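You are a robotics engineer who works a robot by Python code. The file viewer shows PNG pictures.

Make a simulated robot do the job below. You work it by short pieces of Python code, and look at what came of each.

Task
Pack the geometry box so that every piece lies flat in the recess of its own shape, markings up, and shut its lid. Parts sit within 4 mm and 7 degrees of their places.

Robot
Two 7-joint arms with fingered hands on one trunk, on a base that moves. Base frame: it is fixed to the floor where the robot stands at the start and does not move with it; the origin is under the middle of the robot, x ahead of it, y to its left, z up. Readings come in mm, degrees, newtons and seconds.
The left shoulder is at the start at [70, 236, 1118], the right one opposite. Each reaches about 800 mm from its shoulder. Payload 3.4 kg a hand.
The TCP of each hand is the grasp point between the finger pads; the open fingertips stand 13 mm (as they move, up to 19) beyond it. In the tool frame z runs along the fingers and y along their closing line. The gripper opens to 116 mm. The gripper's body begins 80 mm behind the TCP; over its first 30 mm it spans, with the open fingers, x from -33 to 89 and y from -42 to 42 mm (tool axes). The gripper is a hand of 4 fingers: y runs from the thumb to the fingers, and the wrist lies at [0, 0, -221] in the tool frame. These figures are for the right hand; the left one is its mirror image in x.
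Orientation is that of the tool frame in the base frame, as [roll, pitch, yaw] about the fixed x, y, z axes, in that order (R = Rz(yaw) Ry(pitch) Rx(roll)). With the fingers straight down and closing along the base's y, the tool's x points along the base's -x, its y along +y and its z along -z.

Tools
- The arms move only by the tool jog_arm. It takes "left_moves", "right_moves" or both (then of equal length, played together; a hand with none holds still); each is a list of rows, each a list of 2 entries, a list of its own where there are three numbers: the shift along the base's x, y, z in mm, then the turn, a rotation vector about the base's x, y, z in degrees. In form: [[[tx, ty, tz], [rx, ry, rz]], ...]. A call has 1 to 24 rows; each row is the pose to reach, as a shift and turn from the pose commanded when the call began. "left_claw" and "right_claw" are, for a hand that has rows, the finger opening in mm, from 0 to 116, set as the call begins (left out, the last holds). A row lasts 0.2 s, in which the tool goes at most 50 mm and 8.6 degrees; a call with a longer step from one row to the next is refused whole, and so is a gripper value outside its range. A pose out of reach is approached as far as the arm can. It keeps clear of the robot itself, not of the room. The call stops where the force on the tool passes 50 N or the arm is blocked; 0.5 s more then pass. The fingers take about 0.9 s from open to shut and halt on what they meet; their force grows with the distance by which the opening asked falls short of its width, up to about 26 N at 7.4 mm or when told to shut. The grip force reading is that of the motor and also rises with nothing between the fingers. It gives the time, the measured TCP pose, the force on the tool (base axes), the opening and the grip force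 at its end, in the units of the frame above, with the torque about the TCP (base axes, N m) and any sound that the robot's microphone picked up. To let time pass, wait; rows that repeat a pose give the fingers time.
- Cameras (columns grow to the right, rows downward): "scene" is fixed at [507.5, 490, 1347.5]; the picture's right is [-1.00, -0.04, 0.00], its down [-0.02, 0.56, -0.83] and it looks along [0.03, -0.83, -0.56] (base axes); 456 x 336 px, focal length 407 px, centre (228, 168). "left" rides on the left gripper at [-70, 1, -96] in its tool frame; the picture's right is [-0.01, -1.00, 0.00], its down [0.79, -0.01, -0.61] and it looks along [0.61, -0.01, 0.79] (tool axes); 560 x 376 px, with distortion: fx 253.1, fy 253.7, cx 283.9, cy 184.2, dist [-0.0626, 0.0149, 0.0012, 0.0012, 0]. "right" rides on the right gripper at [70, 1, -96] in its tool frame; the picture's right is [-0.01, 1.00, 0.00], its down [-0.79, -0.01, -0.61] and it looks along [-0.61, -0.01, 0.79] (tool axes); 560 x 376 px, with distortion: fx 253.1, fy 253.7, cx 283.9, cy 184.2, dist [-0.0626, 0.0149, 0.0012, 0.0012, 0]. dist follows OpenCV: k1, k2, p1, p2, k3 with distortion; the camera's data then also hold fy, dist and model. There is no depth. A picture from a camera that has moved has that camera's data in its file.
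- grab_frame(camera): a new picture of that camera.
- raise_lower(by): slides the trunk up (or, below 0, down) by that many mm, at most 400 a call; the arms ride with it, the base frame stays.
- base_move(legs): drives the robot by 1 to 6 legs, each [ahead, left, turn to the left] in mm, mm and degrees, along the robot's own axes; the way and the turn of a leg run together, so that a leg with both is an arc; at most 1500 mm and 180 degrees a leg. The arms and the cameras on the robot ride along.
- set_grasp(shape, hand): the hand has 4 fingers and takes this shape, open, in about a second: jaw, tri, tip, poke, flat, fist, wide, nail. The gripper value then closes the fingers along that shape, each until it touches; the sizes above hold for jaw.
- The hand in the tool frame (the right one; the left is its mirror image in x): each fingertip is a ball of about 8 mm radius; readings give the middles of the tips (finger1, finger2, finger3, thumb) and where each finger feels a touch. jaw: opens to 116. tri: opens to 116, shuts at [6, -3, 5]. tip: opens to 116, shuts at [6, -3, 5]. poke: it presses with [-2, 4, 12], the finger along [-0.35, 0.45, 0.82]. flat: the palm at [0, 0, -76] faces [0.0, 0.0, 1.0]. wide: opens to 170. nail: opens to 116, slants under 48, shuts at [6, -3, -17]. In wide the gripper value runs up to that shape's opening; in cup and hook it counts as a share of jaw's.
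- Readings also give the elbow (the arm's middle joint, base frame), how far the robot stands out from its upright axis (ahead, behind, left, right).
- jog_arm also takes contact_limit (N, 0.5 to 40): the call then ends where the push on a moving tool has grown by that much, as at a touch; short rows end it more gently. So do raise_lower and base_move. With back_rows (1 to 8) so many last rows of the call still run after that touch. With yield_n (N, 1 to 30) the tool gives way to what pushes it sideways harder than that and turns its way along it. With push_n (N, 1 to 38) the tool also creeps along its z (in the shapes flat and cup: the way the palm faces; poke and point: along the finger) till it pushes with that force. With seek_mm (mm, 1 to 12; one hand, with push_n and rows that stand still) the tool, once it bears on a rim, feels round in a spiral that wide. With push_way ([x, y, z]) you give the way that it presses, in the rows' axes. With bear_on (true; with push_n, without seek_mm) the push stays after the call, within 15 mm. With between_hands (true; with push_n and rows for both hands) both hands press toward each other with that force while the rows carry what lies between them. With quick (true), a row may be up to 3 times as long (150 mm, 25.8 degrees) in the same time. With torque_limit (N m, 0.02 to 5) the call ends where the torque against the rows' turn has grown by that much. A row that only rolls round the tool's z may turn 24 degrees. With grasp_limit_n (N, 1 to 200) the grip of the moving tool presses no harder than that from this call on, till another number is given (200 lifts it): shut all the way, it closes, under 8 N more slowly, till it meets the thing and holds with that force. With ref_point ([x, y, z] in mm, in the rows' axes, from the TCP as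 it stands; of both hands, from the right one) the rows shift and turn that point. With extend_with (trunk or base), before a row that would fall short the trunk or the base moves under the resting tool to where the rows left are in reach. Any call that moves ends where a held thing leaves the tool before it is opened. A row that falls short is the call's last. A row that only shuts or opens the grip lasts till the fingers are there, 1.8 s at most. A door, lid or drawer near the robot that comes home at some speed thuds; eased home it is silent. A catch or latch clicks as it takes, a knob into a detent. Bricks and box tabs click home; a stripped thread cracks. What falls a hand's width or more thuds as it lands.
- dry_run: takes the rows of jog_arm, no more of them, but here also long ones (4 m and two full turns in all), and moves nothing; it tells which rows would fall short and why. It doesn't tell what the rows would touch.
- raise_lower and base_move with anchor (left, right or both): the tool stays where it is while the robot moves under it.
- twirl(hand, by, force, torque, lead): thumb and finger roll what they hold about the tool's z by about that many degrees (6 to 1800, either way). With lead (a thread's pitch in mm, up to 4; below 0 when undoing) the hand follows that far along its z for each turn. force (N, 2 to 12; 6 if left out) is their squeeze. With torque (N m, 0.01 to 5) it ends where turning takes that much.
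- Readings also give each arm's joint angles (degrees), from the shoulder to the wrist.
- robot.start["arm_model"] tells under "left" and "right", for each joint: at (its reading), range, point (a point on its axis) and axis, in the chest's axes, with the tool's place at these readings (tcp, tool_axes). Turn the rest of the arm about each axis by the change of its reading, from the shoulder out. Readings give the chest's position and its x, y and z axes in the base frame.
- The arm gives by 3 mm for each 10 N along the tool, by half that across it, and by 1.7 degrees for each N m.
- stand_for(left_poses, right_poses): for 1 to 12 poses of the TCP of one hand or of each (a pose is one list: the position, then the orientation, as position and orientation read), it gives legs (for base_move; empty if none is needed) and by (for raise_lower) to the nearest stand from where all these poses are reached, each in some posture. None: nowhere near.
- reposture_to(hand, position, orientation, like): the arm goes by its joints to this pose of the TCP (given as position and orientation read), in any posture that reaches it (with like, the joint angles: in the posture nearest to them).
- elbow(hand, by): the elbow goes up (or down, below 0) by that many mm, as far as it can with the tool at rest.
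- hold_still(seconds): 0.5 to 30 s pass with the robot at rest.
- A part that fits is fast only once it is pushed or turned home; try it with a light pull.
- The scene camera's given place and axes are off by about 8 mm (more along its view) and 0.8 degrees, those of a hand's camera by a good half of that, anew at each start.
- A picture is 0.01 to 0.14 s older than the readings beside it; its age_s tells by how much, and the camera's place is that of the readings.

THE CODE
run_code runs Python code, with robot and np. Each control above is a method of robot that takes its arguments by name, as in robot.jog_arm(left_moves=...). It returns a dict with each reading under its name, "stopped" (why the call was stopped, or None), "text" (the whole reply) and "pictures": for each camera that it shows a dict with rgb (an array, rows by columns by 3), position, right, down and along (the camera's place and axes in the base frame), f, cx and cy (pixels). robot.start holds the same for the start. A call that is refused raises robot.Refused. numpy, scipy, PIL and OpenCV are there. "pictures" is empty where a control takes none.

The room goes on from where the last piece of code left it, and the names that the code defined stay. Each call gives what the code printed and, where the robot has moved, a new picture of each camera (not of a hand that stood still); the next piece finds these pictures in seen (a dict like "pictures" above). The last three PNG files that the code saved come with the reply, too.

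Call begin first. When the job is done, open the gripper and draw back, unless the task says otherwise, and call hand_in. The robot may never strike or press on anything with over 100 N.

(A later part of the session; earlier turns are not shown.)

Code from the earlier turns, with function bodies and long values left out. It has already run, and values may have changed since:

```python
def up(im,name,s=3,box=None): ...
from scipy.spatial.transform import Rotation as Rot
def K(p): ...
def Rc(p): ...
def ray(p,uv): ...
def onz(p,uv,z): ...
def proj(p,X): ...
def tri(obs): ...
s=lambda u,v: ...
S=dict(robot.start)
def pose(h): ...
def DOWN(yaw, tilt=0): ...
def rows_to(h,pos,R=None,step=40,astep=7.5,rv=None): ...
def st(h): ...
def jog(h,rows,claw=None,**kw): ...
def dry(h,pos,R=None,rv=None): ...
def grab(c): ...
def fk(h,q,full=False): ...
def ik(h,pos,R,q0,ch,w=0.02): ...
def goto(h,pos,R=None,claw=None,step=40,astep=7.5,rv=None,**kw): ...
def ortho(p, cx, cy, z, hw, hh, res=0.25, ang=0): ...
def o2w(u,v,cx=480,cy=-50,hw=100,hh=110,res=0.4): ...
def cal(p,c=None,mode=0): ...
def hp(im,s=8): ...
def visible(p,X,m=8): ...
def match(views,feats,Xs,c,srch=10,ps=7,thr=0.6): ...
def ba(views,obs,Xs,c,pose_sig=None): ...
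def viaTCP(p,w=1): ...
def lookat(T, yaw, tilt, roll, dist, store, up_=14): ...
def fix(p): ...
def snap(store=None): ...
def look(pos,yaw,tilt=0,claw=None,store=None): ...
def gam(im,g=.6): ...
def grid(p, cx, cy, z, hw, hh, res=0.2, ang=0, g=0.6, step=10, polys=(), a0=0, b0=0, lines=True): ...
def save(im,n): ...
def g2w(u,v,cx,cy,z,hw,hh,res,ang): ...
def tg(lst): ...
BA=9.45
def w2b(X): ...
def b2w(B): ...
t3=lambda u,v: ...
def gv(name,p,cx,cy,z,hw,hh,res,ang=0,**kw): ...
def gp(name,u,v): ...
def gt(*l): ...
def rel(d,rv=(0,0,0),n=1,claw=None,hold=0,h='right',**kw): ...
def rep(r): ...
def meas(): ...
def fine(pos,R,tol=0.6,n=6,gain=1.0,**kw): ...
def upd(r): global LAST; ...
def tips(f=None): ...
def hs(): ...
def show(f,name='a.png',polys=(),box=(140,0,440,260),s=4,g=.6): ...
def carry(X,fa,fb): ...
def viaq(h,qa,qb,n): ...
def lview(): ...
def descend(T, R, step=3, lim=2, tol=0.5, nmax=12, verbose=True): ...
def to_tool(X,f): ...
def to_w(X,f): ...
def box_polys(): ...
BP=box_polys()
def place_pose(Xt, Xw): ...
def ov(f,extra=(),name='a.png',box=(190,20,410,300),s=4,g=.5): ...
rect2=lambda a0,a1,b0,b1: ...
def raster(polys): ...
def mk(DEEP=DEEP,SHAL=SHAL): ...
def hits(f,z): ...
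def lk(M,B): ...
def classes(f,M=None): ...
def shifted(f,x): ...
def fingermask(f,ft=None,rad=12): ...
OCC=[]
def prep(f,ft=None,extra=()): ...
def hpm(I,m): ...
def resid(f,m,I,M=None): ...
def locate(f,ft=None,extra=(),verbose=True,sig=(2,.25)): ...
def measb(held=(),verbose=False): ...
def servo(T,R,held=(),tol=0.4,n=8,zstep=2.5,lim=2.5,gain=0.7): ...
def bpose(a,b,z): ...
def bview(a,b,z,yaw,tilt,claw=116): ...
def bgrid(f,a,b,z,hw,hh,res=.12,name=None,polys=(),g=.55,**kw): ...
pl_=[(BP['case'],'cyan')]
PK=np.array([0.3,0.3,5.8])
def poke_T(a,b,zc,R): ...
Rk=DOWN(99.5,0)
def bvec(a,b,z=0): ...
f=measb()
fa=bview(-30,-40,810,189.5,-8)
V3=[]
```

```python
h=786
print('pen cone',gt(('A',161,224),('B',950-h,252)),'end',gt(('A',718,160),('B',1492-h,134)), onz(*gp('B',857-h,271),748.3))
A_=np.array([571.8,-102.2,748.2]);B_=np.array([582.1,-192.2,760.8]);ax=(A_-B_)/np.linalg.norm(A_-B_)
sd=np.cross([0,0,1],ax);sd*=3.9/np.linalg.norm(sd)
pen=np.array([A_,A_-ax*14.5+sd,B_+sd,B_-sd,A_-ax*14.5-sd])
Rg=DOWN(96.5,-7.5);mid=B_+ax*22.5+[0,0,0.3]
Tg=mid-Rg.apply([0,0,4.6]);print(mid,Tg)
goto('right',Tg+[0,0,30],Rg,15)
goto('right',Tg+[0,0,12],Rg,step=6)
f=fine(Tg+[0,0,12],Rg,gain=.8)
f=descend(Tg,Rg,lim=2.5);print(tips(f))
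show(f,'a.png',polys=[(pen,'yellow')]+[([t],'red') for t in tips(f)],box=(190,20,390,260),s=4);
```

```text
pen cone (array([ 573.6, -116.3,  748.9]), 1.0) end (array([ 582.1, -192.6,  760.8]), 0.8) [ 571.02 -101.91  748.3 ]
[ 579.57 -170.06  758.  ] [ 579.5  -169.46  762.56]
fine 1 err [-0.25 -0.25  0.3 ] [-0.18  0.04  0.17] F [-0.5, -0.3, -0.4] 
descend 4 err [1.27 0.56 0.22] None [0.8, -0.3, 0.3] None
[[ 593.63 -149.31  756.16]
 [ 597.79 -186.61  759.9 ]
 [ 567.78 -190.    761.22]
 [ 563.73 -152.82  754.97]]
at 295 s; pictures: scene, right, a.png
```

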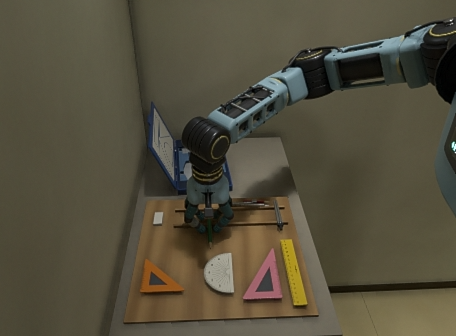

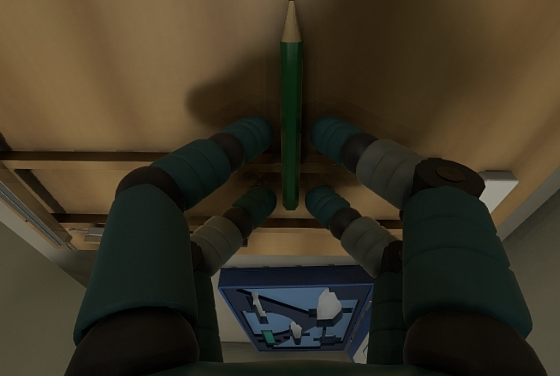

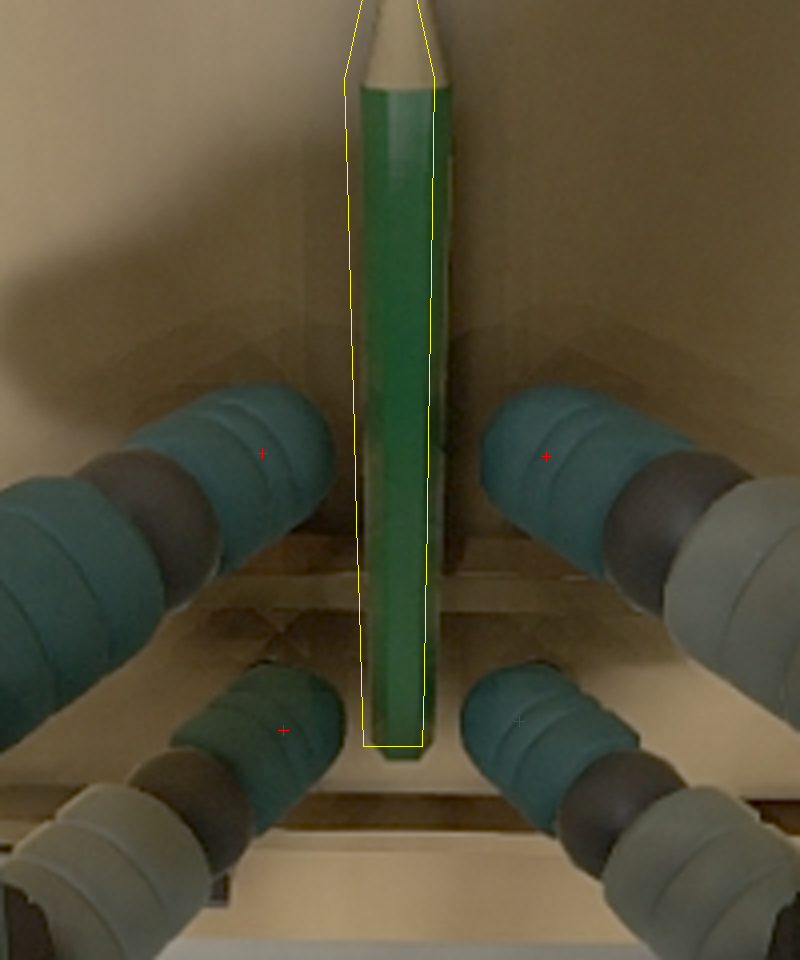

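```python
rel([0,0,0],claw=3,hold=3,grasp_limit_n=5);hs()
t,R,f1=meas();print(tips(f1))
rel([0,0,10],n=4);hs()
upd(robot.hold_still(seconds=1));hs()
t,R,f=meas()
save(np.hstack([show(f1,None,polys=[(pen,'yellow')],box=(210,0,370,260),s=4),show(f,None,polys=[(carry(pen,f1,f),'yellow')],box=(210,0,370,260),s=4)]),'a.png')
```

```text
w 7.0 gf 4.9 F [-0.5, 0.0, -0.4] tips [[18.9, 10.3, 3.6], [-19.3, 10.1, 4.3], [-19.4, -10.2, 3.6], [18.9, -10.3, 3.6]] touch [[19.1, 4.3, 5.1], [-19.4, 3.9, 4.4], [-18.4, -3.6, 5.4], [19.4, -4.6, 4.9]] None
[[ 589.2  -149.68  756.64]
 [ 593.1  -187.44  760.95]
 [ 572.92 -189.64  761.64]
 [ 568.72 -151.91  756.63]]
w 7.0 gf 4.5 F [-1.0, 0.3, -0.2] tips [[18.9, 10.3, 3.6], [-19.3, 10.1, 4.3], [-19.4, -10.2, 3.6], [18.9, -10.3, 3.6]] touch [[19.5, 3.1, 6.4], [-19.3, 3.9, 5.8], [-19.3, -4.4, 4.8], [18.7, -4.0, 5.9]] None
w 7.0 gf 4.7 F [0.3, -0.2, 0.1] tips [[18.9, 10.3, 3.6], [-19.3, 10.1, 4.3], [-19.4, -10.2, 3.6], [18.9, -10.3, 3.6]] touch [[19.0, 4.4, 6.6], [-18.6, 4.7, 5.6], [-18.4, -4.1, 5.1], [18.8, -3.9, 5.3]] None
at 299 s; pictures: scene, right, a.png
```

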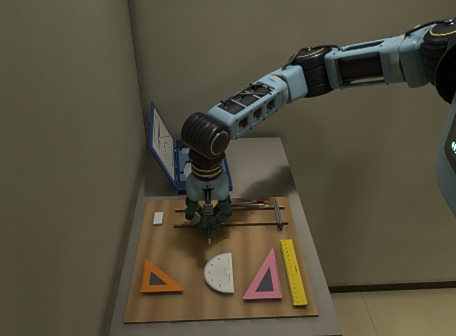

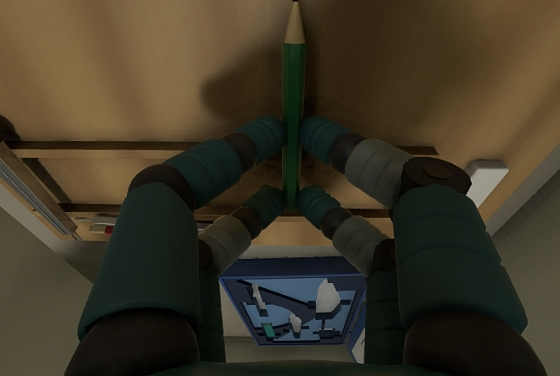

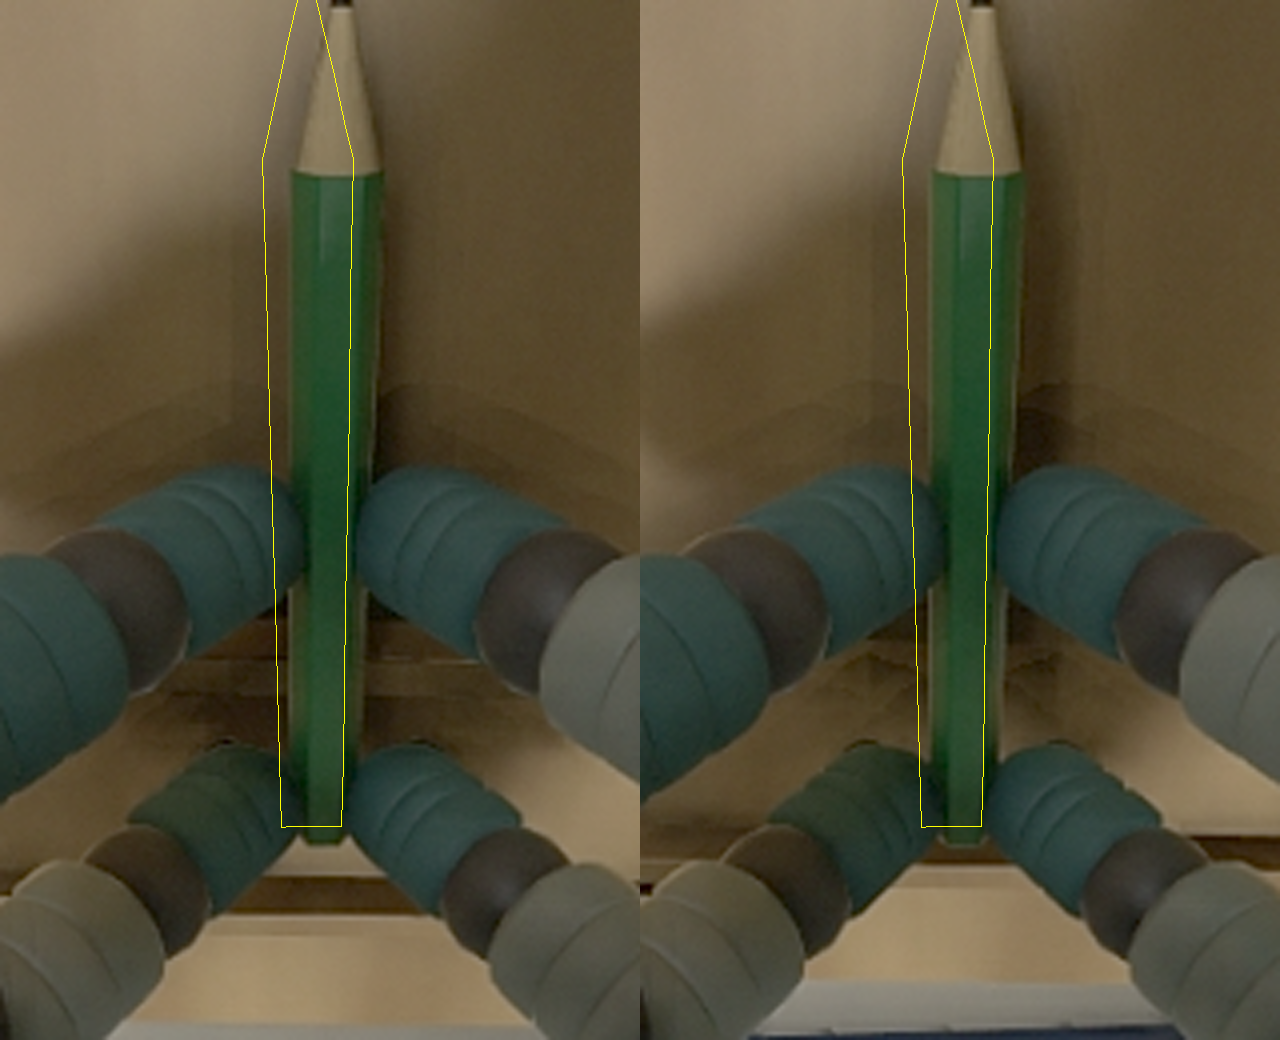

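```python
pt=to_tool(pen,f1);print(pt)
def px(u,v,box,s): return ((u+.5)/s-.5+box[0],(v+.5)/s-.5+box[1])
def ontool(f,uv,z):
    o,r=ray(f,uv);o=to_tool(o,f);r=f['R'].inv().apply(r);return o+r*(z-o[2])/r[2]
bx=(210,0)
for n,u,v,z in [('graphite',342,6,6.5),('coneL',291,171,6.3),('coneR',383,171,6.3),('end top',326,843,5.2-3.4),('midL',289,640,5.8),('midR',368,640,5.8)]: print(n,ontool(f,px(u,v,bx,4),z))
print(to_tool(f['position'],f))
```

```text
[[ 68.66  -1.87   5.54]
 [ 54.14  -5.69   5.44]
 [-22.81  -5.25   4.9 ]
 [-22.77   2.55   4.9 ]
 [ 54.19   2.11   5.44]]
graphite [65.29  0.99  6.5 ]
coneL [53.09 -3.28  6.3 ]
coneR [53.05  4.8   6.3 ]
end top [-22.75   0.44   1.8 ]
midL [ 5.1  -3.99  5.8 ]
midR [5.07 5.04 5.8 ]
[ 66.26  -1.98 -93.1 ]
at 299 s; pictures: none, as the robot has not moved
```

```python
pen_t=np.array([[67.9,.95,6.3],[53.1,-3.2,6.1],[-22.8,-3.5,5.2],[-22.8,4.4,5.2],[53.1,4.8,6.1]])
def axis_pose(A,B,a,b,z,roll=0,ang=0):
    # A (+b end), B in tool frame -> level, centred on box point (a,b), height z
    A=np.array(A);B=np.array(B);L=np.linalg.norm(A-B);ex=(A-B)/L;ez=np.array([0,0,1.]);ez=Rot.from_rotvec(ex*roll,degrees=True).apply(ez);ez-=ex*(ex@ez);ez/=np.linalg.norm(ez)
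    R=DOWN(90+BA+ang)*Rot.from_matrix(np.array([ex,np.cross(ez,ex),ez]).T).inv()
    return bpose(a,b,z)-R.apply((A+B)/2),R
Tp,Rp=axis_pose([67.9,.95,6.3],[-22.8,.45,5.2],-37.8,46.8,762.5);print(Tp,Rp.as_euler('xyz',degrees=True))
rel([0,0,35],n=3)
goto('right',Tp+[0,0,35],Rp,step=25,astep=4);hs()
goto('right',Tp+[0,0,10],Rp,step=8)
f=servo(Tp,Rp,[pen_t],zstep=4);hs();print(w2b(to_w(pen_t,f)),w2b(tips(f)))
ov(f,[(to_w(pen_t,f),'yellow')],box=(190,0,410,260));
```

```text
[ 574.18 -395.45  767.98] [180.    -0.69  99.77]
w 6.9 gf 5.1 F [0.0, -0.9, 0.1] tips [[18.9, 10.3, 3.6], [-19.3, 10.1, 4.3], [-19.4, -10.2, 3.6], [18.9, -10.3, 3.6]] touch [[19.2, 4.4, 6.2], [-19.1, 3.8, 4.7], [-19.0, -3.6, 4.8], [19.2, -3.8, 5.3]] None
  err [ 0.81  1.1  11.82] [-0.   -0.14  0.18]
  err [0.71 1.17 7.69] [ 0.06 -0.15  0.16]
  err [0.66 0.65 4.72] [ 0.06 -0.18  0.14]
  err [ 0.47 -0.68  1.02] [ 0.02  0.38 -0.39]
  err [ 0.51 -0.39 -0.39] [0.01 0.   0.06]
  err [ 0.4   0.12 -0.27] [ 0.03 -0.02  0.1 ]
w 7.1 gf 4.8 F [0.7, -0.1, 1.0] tips [[18.9, 10.3, 3.6], [-19.3, 10.1, 4.3], [-19.4, -10.2, 3.6], [18.9, -10.3, 3.6]] touch [[19.0, 3.6, 5.8], [-18.9, 3.8, 4.9], [-18.9, -4.1, 5.4], [19.5, -4.0, 5.6]] None
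[[-37.51  92.21 762.26]
 [-41.55  77.38 762.27]
 [-41.29   1.47 762.21]
 [-33.39   1.53 762.22]
 [-33.55  77.44 762.28]] [[-27.8   43.25 764.35]
 [-27.72   5.06 763.17]
 [-48.02   4.8  763.85]
 [-48.4   43.1  764.34]]
at 308 s; pictures: scene, right, a.png
```

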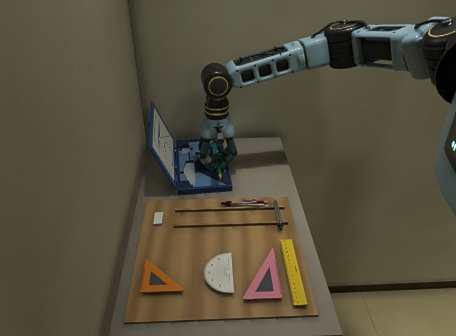

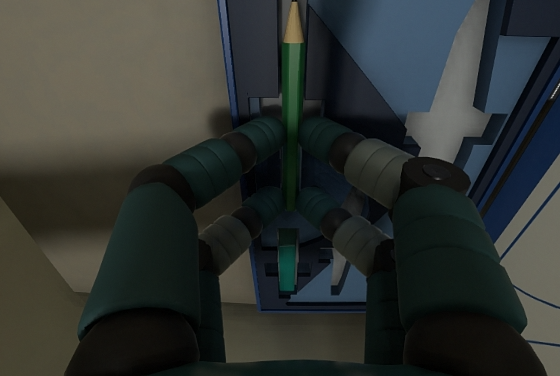

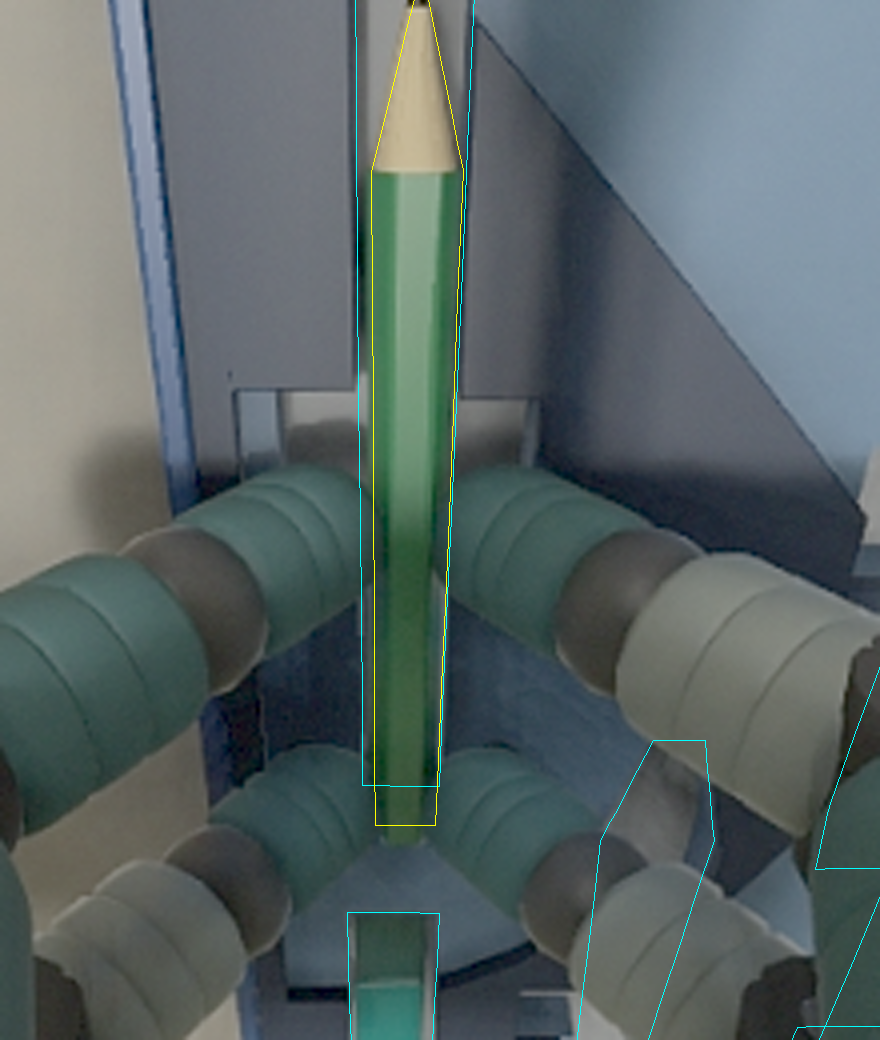

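```python
rel([0,0,0],claw=13,hold=2);hs()
rel([0,0,30],n=3)
fb=bview(-38,15,805,99.5,5)
fa=bview(-30,30,810,189.5,-8)
pl_=[(BP['pencil'],'cyan')]
save(np.vstack([bgrid(fa,-38,47,752.3,58,18,.08,polys=pl_),bgrid(fb,-38,47,752.3,58,18,.08,polys=pl_)]),'a.png')
```

```text
w 14.5 gf 0.1 F [0.1, 0.0, 0.3] tips [[19.2, 13.2, 4.2], [-19.1, 13.7, 4.1], [-18.3, -14.2, 4.2], [18.6, -13.4, 4.7]] touch None None
at 314 s; pictures: scene, right, a.png
```

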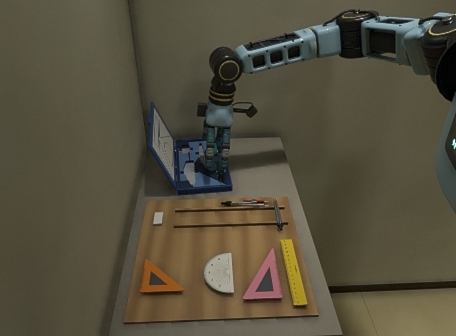

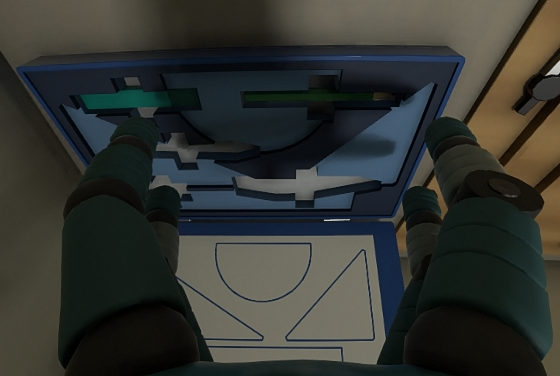

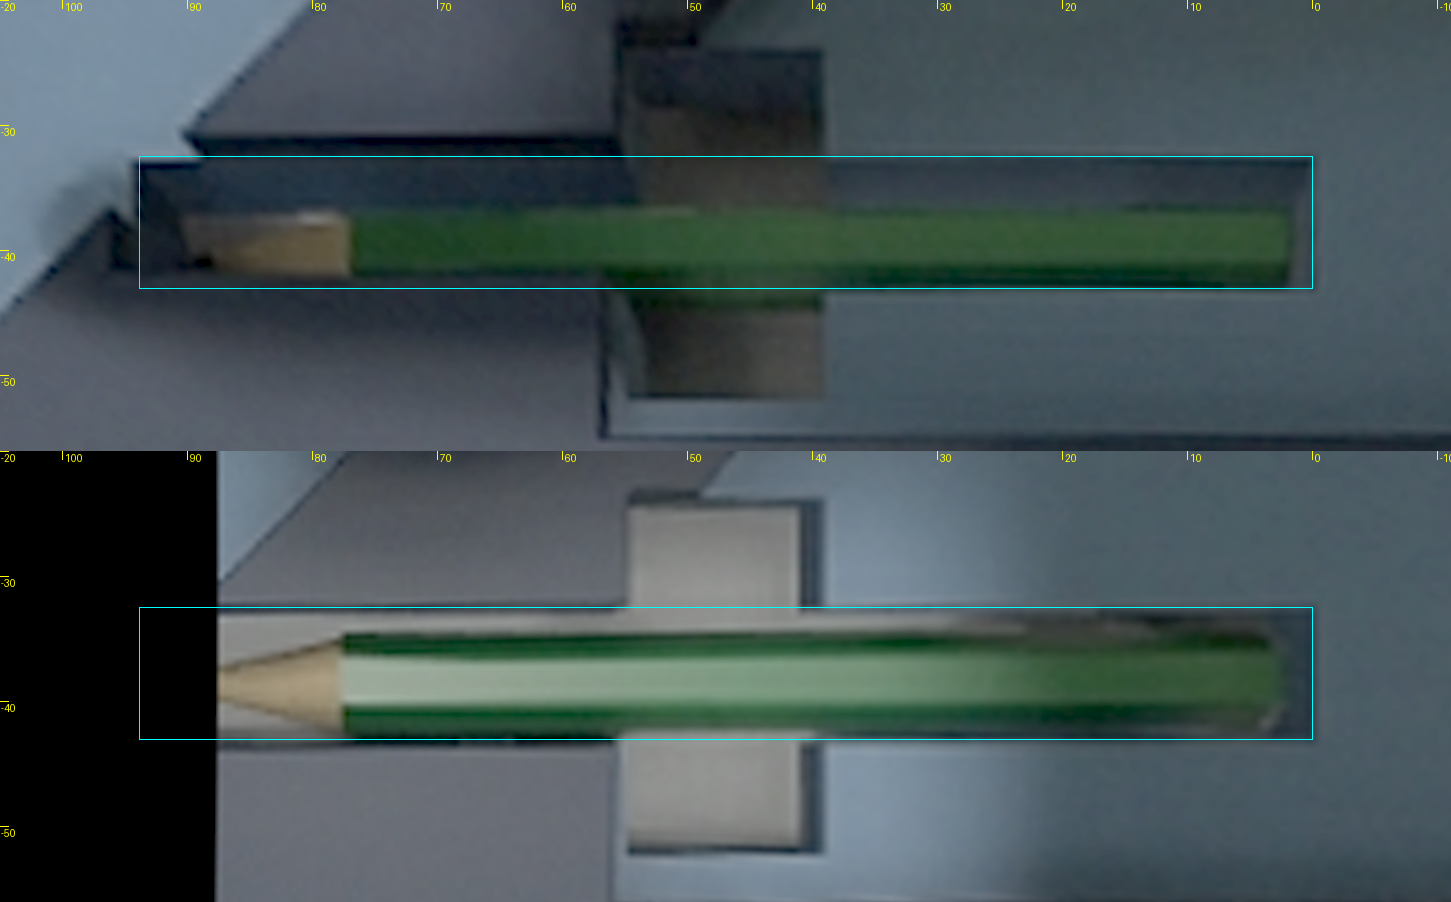

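```python
OCC.append(b2w(np.c_[rect2(-41,-35,3,90),[750]*4]))
goto('right',[520,-260,820],DOWN(186,0))
V4=[]
look([445,-210,795],186,-3,116,V4)
look([430,-240,795],95,8,None,V4)
look([425,-205,795],10,-3,None,V4)
save(np.vstack([gv(n,p,430,-210,758,62,16,0.08,lines=False) for n,p in zip('ABC',V4)]),'a.png')
look([495,-235,795],10,5,None,V4)
look([495,-240,790],95,-15,None,V4)
look([500,-290,795],95,5,None,V4)
look([520,-250,795],186,8,None,V4)
look([490,-255,795],265,-12,None,V4)
save(np.vstack([gv(n,p,500,-248,754,62,20,0.08,ang=-90,lines=False) for n,p in zip('EFH',[V4[4],V4[5],V4[7]])]),'b.png')
save(np.vstack([gv(n,p,500,-248,754,62,20,0.08,ang=-90,lines=False) for n,p in zip('DG',[V4[3],V4[6]])]),'c.png')
```

```text
[ 442.6 -212.   794. ] [ 179.9    2.6 -173.9] [55.2, 73.5, -76.9, 130.1, 67.3, -78.9, -38.7] [248.2, -450.3, 1075.8]
[ 425.9 -239.   792.7] [179.9  -7.7  94.9] [48.1, 83.3, -70.4, 128.7, 78.3, -70.8, 40.1] [208.8, -463.3, 1096.9]
[ 427.3 -205.1  796.8] [179.8   3.1  10.1] [53.0, 70.7, -73.1, 129.6, 71.3, -85.6, 138.0] [256.2, -445.9, 1061.1]
[ 494.7 -233.8  794.5] [-179.9   -5.4   10.1] [53.0, 71.5, -70.6, 121.0, 68.7, -77.9, 129.3] [252.5, -446.8, 1066.7]
[ 493.8 -241.3  790.8] [180.   14.9  95. ] [60.4, 60.6, -80.1, 117.0, 60.5, -93.9, 51.9] [299.5, -421.9, 1056.6]
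[ 502.3 -289.5  793.5] [-179.8   -4.7   95.1] [56.8, 75.4, -73.6, 109.9, 81.1, -75.7, 28.6] [243.8, -453.1, 1082.7]
[ 517.7 -250.9  796.3] [ 179.8   -8.2 -174.1] [63.8, 61.4, -77.7, 102.1, 80.3, -88.6, -55.9] [299.1, -421.2, 1064.2]
[ 490.4 -255.8  793.4] [180.   11.8 -95.2] [60.6, 78.1, -78.9, 114.5, 86.4, -68.5, -140.3] [232.7, -456.3, 1088.4]
at 338 s; pictures: scene, right, a.png, b.png, c.png
```

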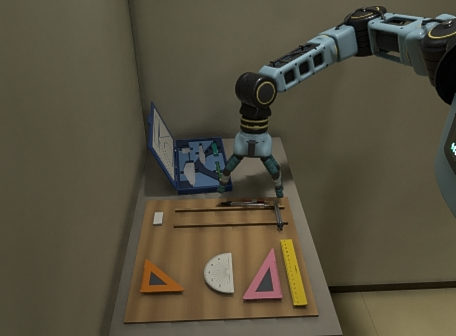

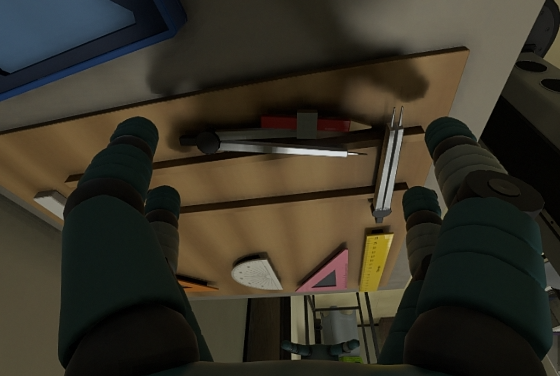

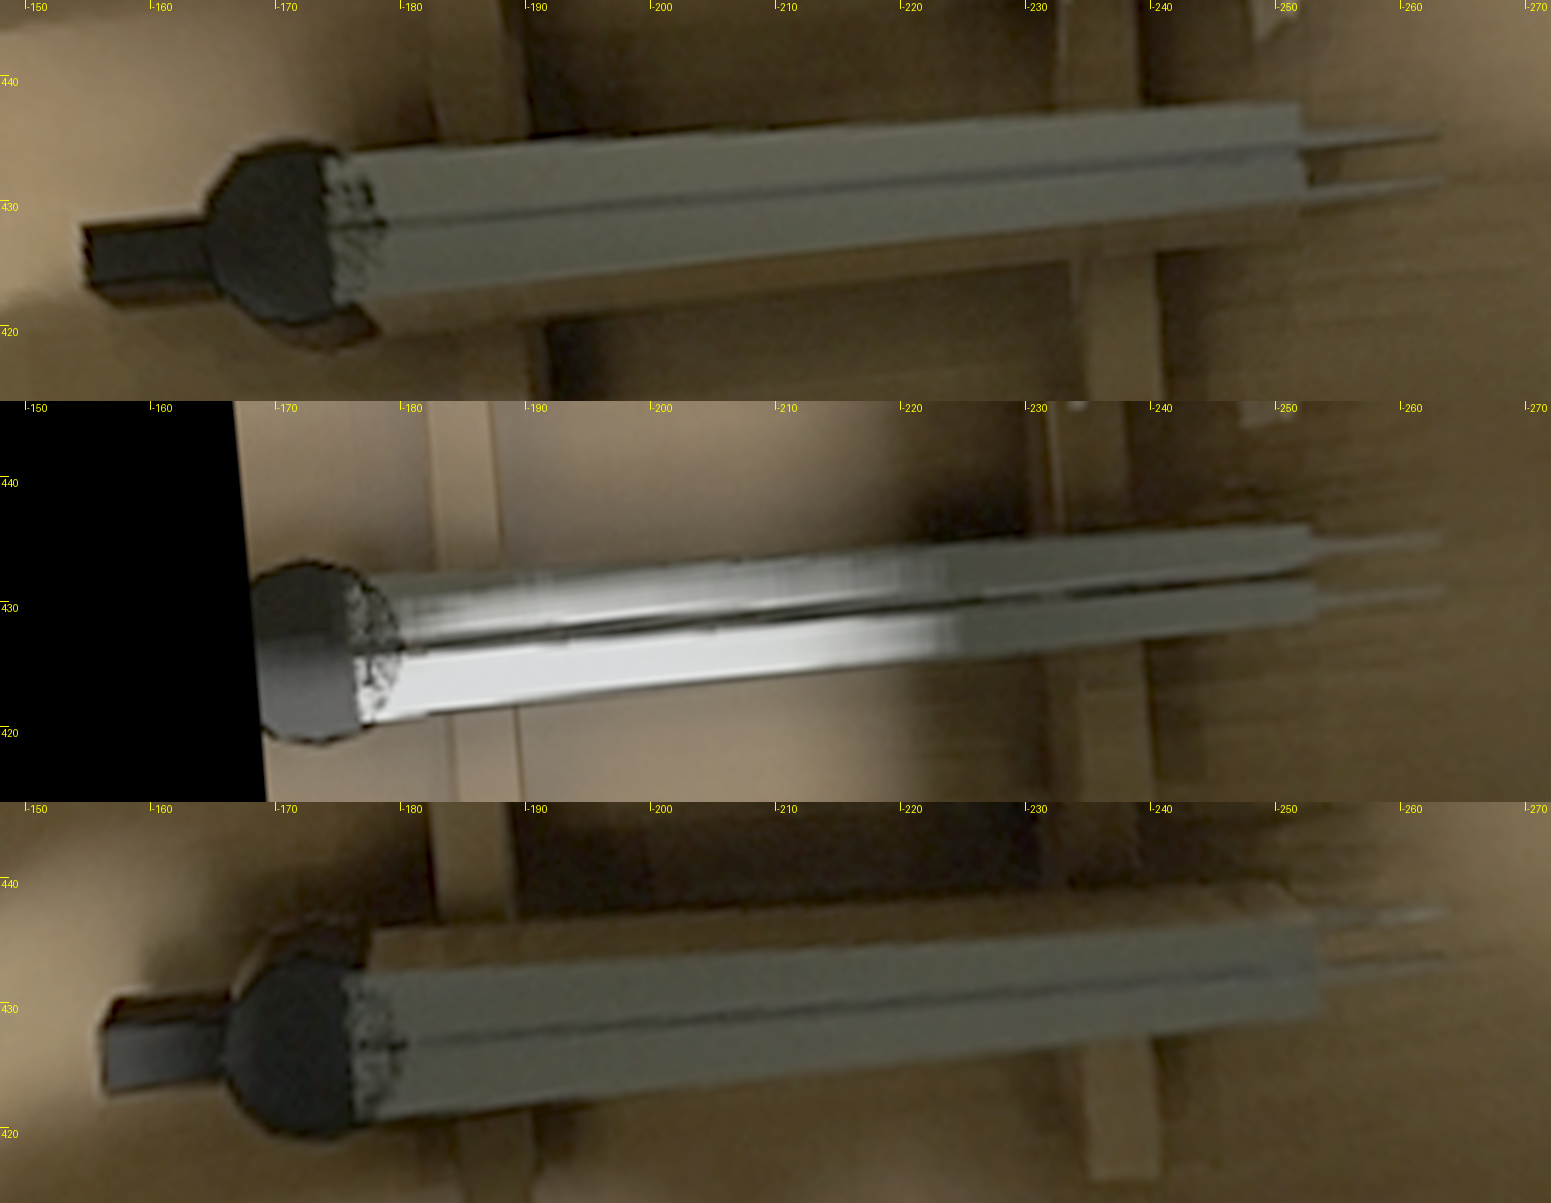

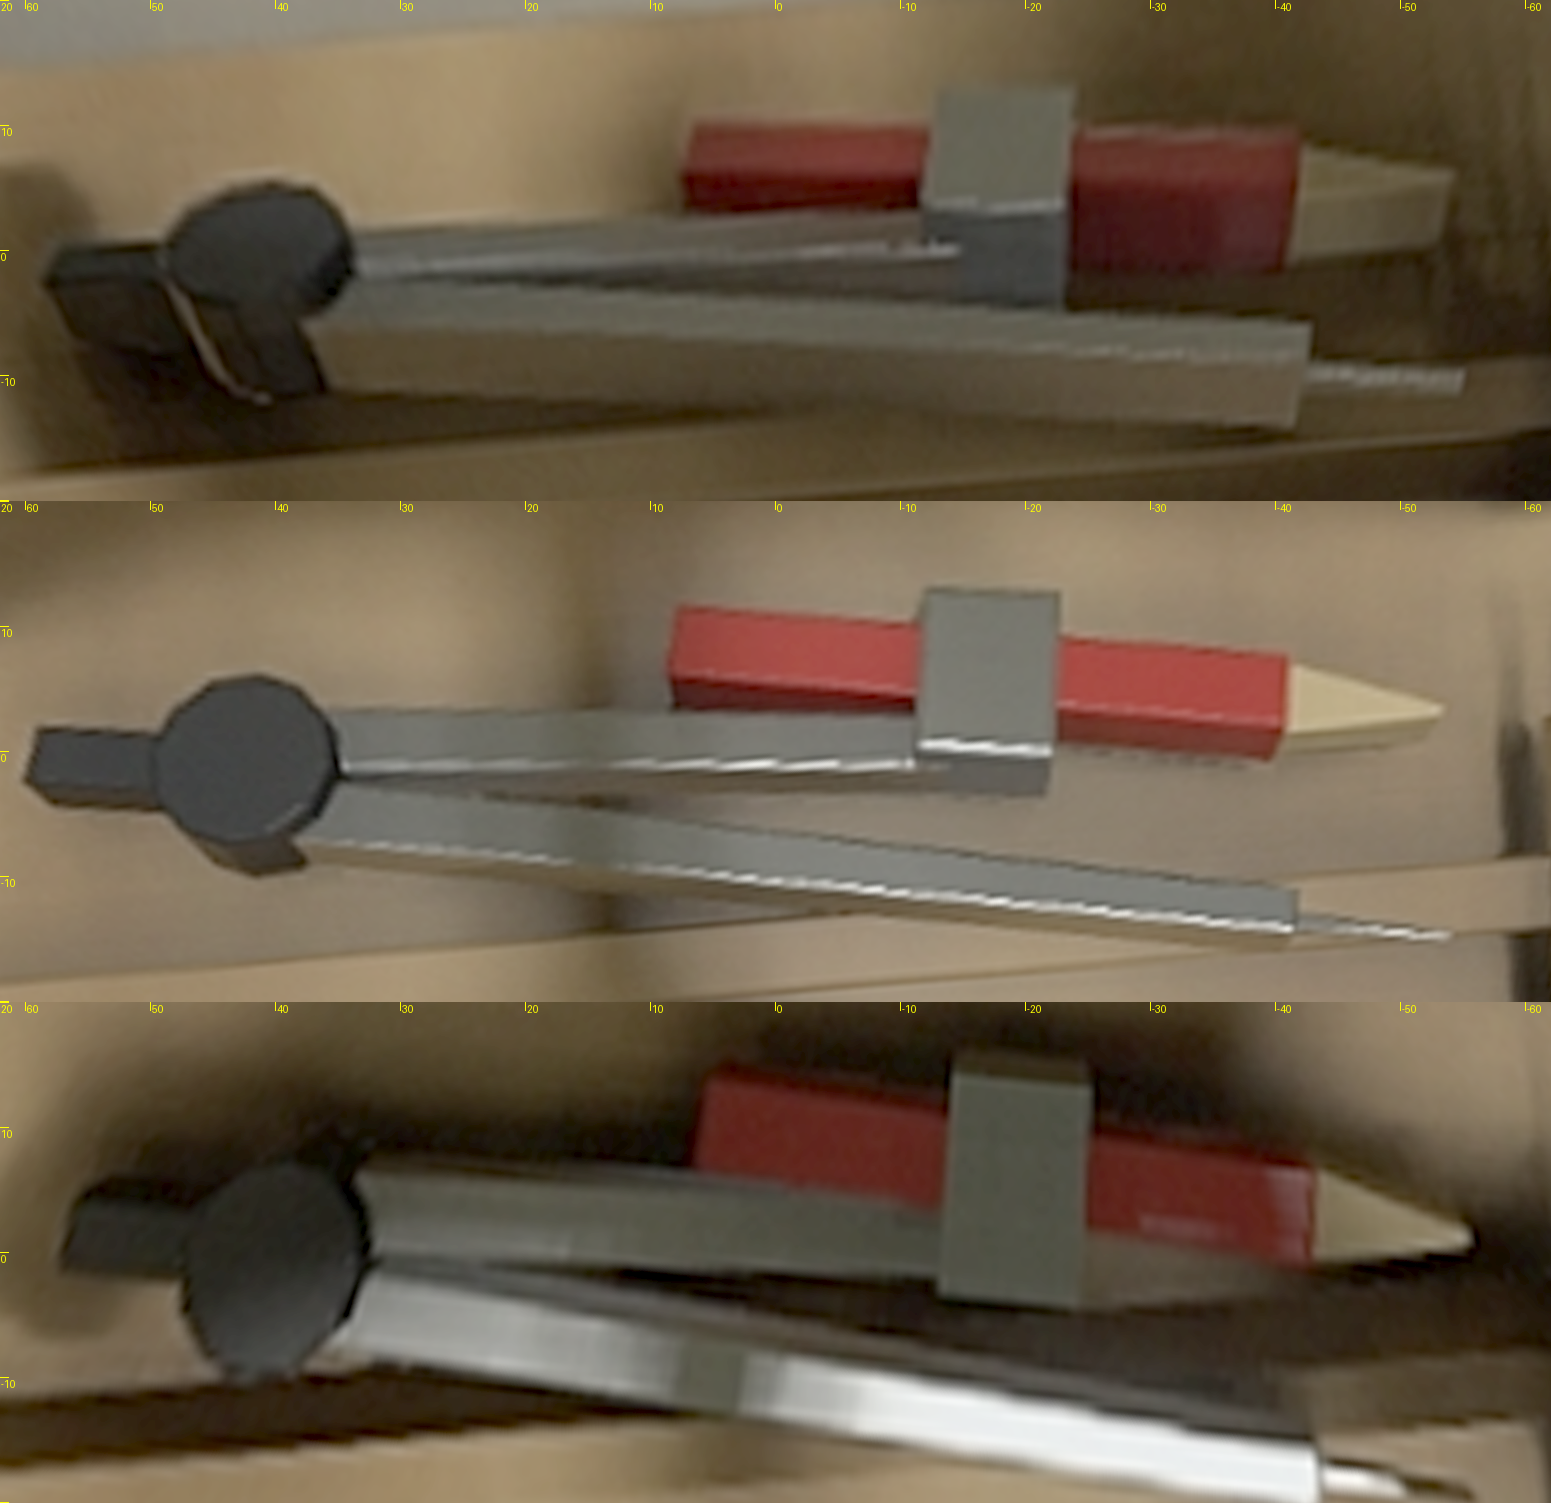

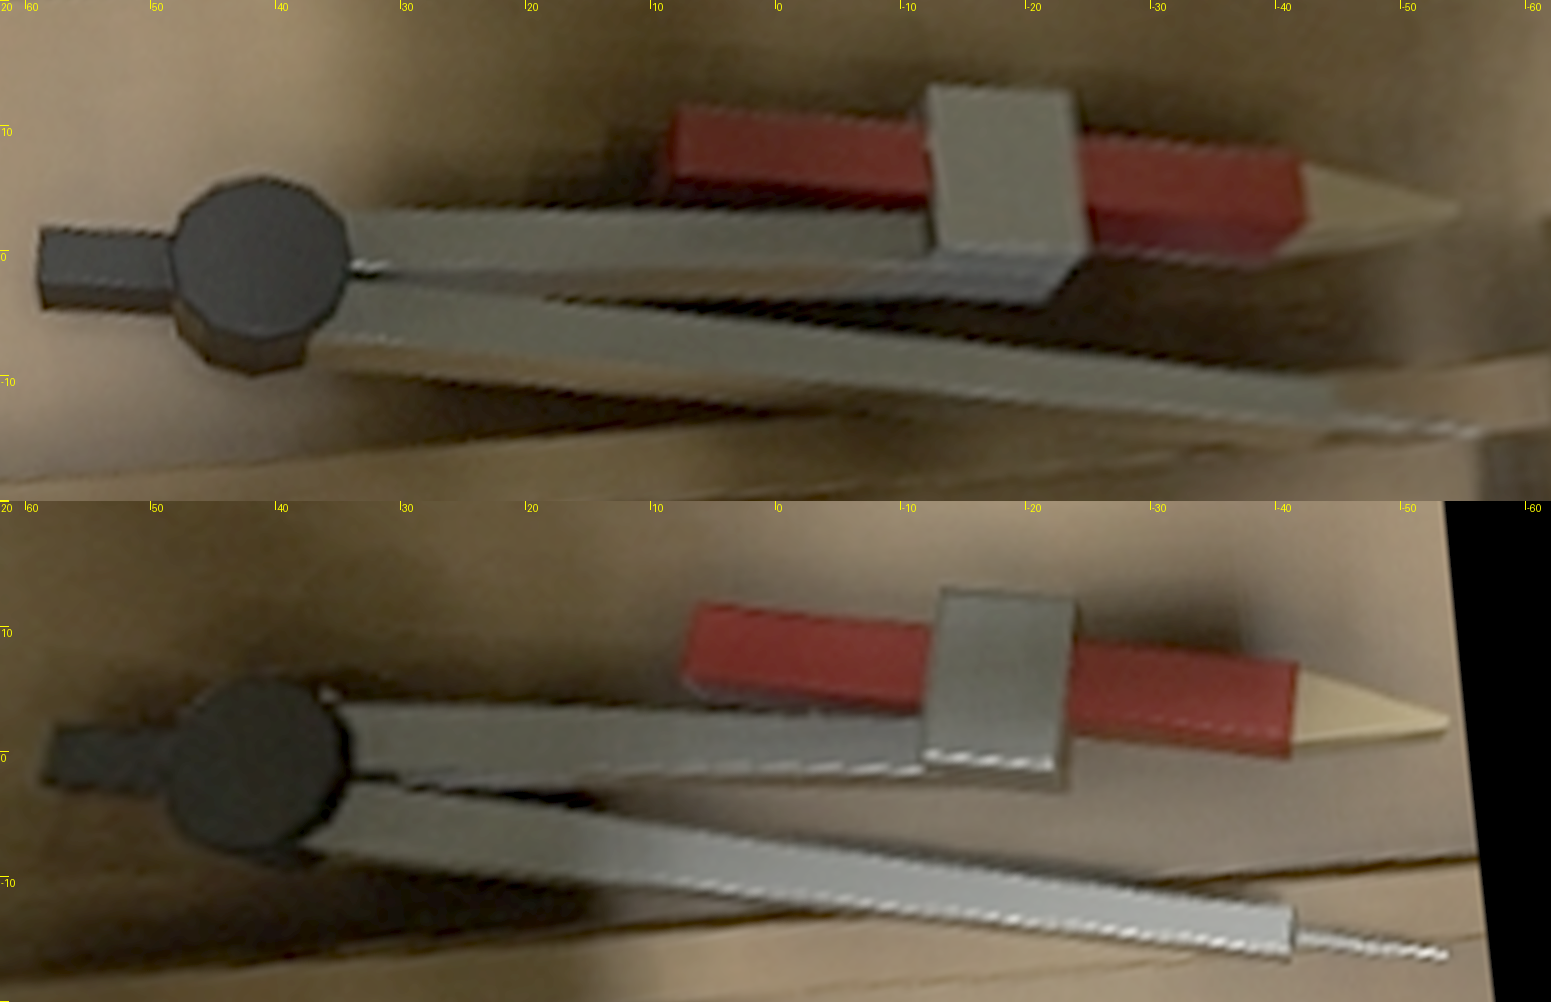

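```python
o1,o2=401,802
print('div handle top',gt(('A',84,257),('C',102,1060-o2)))
print('div leg far end top',gt(('A',1298,102),('B',1310,524-o1),('C',1313,920-o2)))
print('div leg near end top',gt(('A',1307,198),('B',1315,620-o1),('C',1320,1016-o2)))
print('div far needle',gt(('A',1440,133),('B',1440,540-o1),('C',1450,911-o2)))
print('div near needle',gt(('A',1445,182),('B',1445,590-o1),('C',1447,961-o2)))
print('div head top c',gt(('A',296,231),('B',310,652-o1),('C',315,1047-o2)))
o1,o2=501,1002
CP={}
for n,l in dict(head=[('E',261,250),('F',245,760-o1),('H',275,1272-o2),('D',262,258),('G',257,765-o1)],
 handle=[('E',52,262),('F',34,752-o1),('H',66,1240-o2),('D',39,252),('G',47,748-o1)],
 cl_of=[('E',938,89),('F',926,589-o1),('H',952,1078-o2),('D',927,86),('G',941,589-o1)],
 cl_on=[('E',1076,88),('F',1061,593-o1),('H',1091,1084-o2),('D',1072,91),('G',1078,600-o1)],
 cl_if=[('E',924,207),('F',917,745-o1),('H',938,1298-o2),('D',935,246),('G',923,753-o1)],
 cl_in=[('E',1066,206),('F',1053,750-o1),('H',1079,1306-o2),('D',1088,250),('G',1060,765-o1)],
 needle=[('E',1464,380),('F',1450,936-o1),('H',1476,1497-o2),('D',1482,434),('G',1448,956-o1)],
 legend=[('E',1310,361),('F',1294,930-o1),('H',1314,1500-o2),('D',1340,422),('G',1289,950-o1)],
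 ptip=[('E',1453,178),('F',1443,710-o1),('H',1472,1240-o2),('D',1460,208),('G',1447,720-o1)],
 red=[('E',695,122),('F',677,604-o1),('H',706,1088-o2),('D',680,104),('G',696,602-o1)]).items():
    CP[n],e=gt(*l);print(n,CP[n],e)
Q=np.array([CP[k] for k in('cl_of','cl_on','cl_if','cl_in')]);print(np.linalg.svd(Q-Q.mean(0))[2][2])
Q=np.array([CP[k] for k in('head','legend','red','ptip')]);print(np.linalg.svd(Q-Q.mean(0))[2][2])
```

```text
div handle top (array([ 425.3, -155.6,  758.4]), 1.3)
div leg far end top (array([ 436.8, -252. ,  759.4]), 1.3)
div leg near end top (array([ 429.2, -252.6,  759.3]), 1.3)
div far needle (array([ 436. , -264.4,  756.1]), 1.4)
div near needle (array([ 431.9, -264.6,  756.1]), 1.3)
div head top c (array([ 426.5, -172.9,  759.3]), 1.5)
head [ 540.9 -247.1  755. ] 2.3
handle [ 558.8 -248.   752.9] 2.0
cl_of [ 487.  -261.3  753.1] 2.1
cl_on [ 475.9 -260.8  753.6] 2.2
cl_if [ 488.  -247.9  757.6] 2.0
cl_in [ 477.1 -247.4  758.3] 2.5
needle [ 446.9 -233.1  759.1] 2.1
legend [ 459.1 -233.7  760.3] 2.3
ptip [ 446.5 -251.   756.5] 2.6
red [ 506.9 -260.   752.2] 2.0
[ 0.04 -0.33  0.94]
[ 0.03 -0.25  0.97]
at 338 s; pictures: none, as the robot has not moved
```

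```python
A_=np.array([425.3,-155.8,756.2]);B_=np.array([433.9,-264.2,756.2]);ax=(A_-B_)/np.linalg.norm(A_-B_)
sd=np.cross([0,0,1],ax);sd/=np.linalg.norm(sd);zz=np.array([0,0,3.1])
div=np.array([A_+sd*2.3+zz,A_-ax*16.5+sd*7+zz,A_-ax*96.6+sd*3.8+zz,B_+sd*2,B_-sd*2,A_-ax*96.6-sd*3.8+zz,A_-ax*16.5-sd*7+zz,A_-sd*2.3+zz])
Rg=DOWN(94.55,0);mid=A_-ax*(16.8+19)
Tg=mid-Rg.apply([0,0,4.3]);print(mid,Tg)
goto('right',[470,-220,810],DOWN(180,0))
goto('right',Tg+[0,0,30],Rg,22)
goto('right',Tg+[0,0,13],Rg,step=6)
f=fine(Tg+[0,0,13],Rg,gain=.8)
f=descend(Tg,Rg,lim=2.5);print(tips(f))
show(f,'a.png',polys=[(div,'yellow')]+[([t],'red') for t in tips(f)],box=(190,40,390,300),s=4);
```

```text
[ 428.13 -191.49  756.2 ] [ 428.13 -191.49  760.5 ]
fine 1 err [-0.2  -0.16 -0.49] [-0.12 -0.11  0.12] F [-0.3, -0.1, 0.1] 
descend 5 err [-0.86 -0.24 -0.13] None [0.7, 0.4, 1.3] None
[[ 444.79 -171.49  755.6 ]
 [ 448.   -210.46  755.58]
 [ 410.54 -212.37  755.95]
 [ 406.79 -174.33  755.16]]
at 350 s; pictures: scene, right, a.png
```

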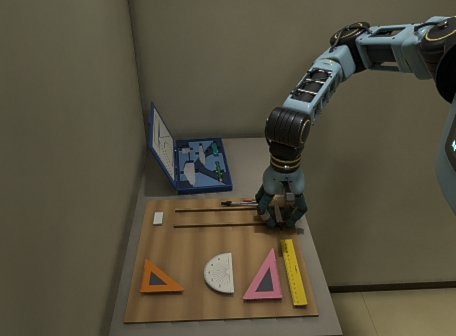

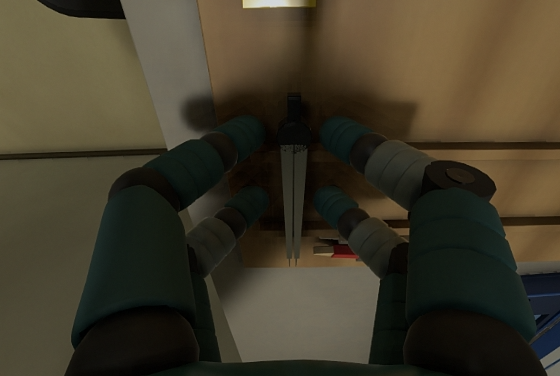

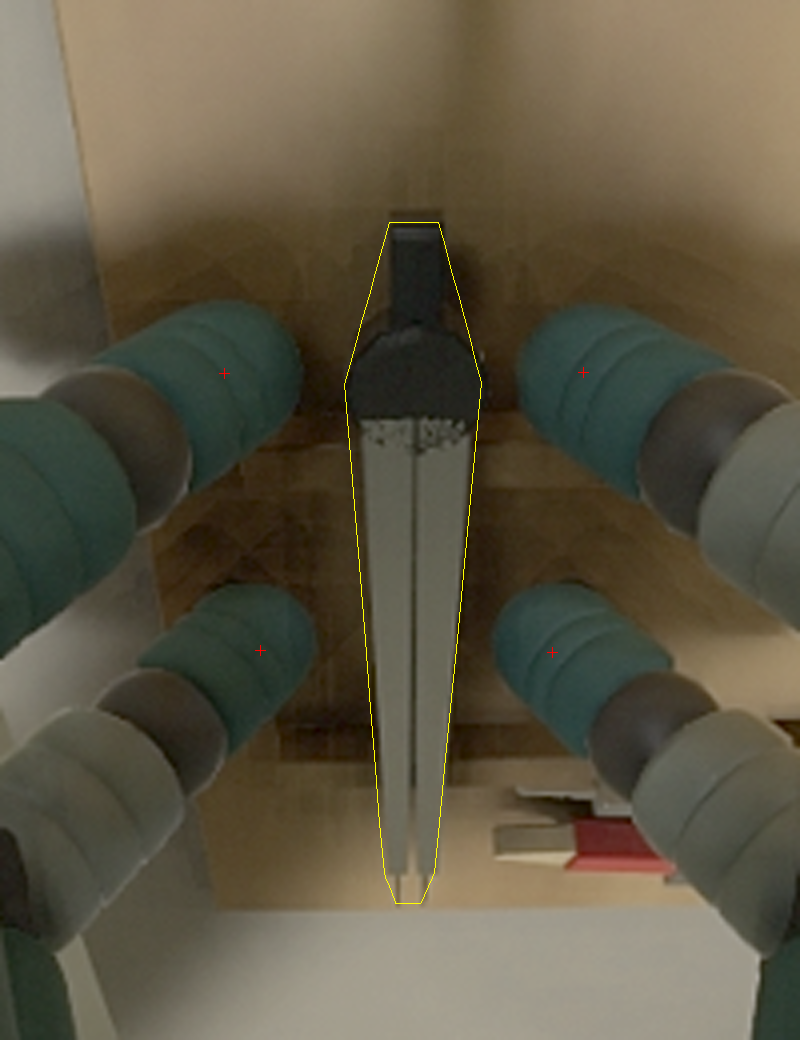

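```python
rel([0.7,0,0.2],hold=1)
rel([0,0,0],claw=6,hold=3,grasp_limit_n=6);hs()
t,R,f1=meas();print(tips(f1))
rel([0,0,10],n=4);hs()
upd(robot.hold_still(seconds=1));hs()
t,R,f=meas()
bx=(230,80,350,280)
save(np.hstack([show(f1,None,polys=[(div,'yellow')],box=bx,s=6,g=.45),show(f,None,polys=[],box=bx,s=6,g=.45)]),'a.png')
print(to_tool(div,f1))
```

```text
w 11.3 gf 6.4 F [-0.8, -0.9, 0.2] tips [[19.0, 14.2, 4.8], [-20.0, 11.4, 3.7], [-18.1, -10.8, 3.7], [18.9, -13.1, 3.9]] touch [[20.0, 8.5, 3.7], [-18.3, 5.0, 3.8], [-19.5, -4.3, 4.5], [20.2, -6.8, 3.6]] None
[[ 441.36 -172.69  757.06]
 [ 441.43 -211.8   758.03]
 [ 419.15 -211.54  757.91]
 [ 414.14 -174.81  757.81]]
w 11.3 gf 6.2 F [-0.2, 0.2, 0.6] tips [[19.0, 14.2, 4.8], [-20.0, 11.4, 3.7], [-18.1, -10.8, 3.7], [18.9, -13.1, 3.9]] touch [[19.5, 7.6, 3.8], [-18.6, 5.0, 3.6], [-19.5, -5.2, 4.0], [20.3, -7.5, 4.0]] None
w 11.1 gf 5.8 F [-0.2, -0.5, -0.5] tips [[19.0, 14.2, 4.8], [-20.0, 11.4, 3.7], [-18.1, -10.8, 3.7], [18.9, -13.1, 3.9]] touch [[19.6, 8.2, 3.9], [-17.9, 4.9, 4.3], [-17.9, -5.5, 3.9], [19.9, -7.3, 4.0]] None
[[ 37.02  -2.86   2.52]
 [ 20.5   -7.47   2.45]
 [-59.58  -3.82   2.23]
 [-71.72  -1.97   5.3 ]
 [-71.7    2.03   5.32]
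 [-59.54   3.78   2.27]
 [ 20.58   6.53   2.52]
 [ 37.05   1.74   2.55]]
at 354 s; pictures: scene, right, a.png
```

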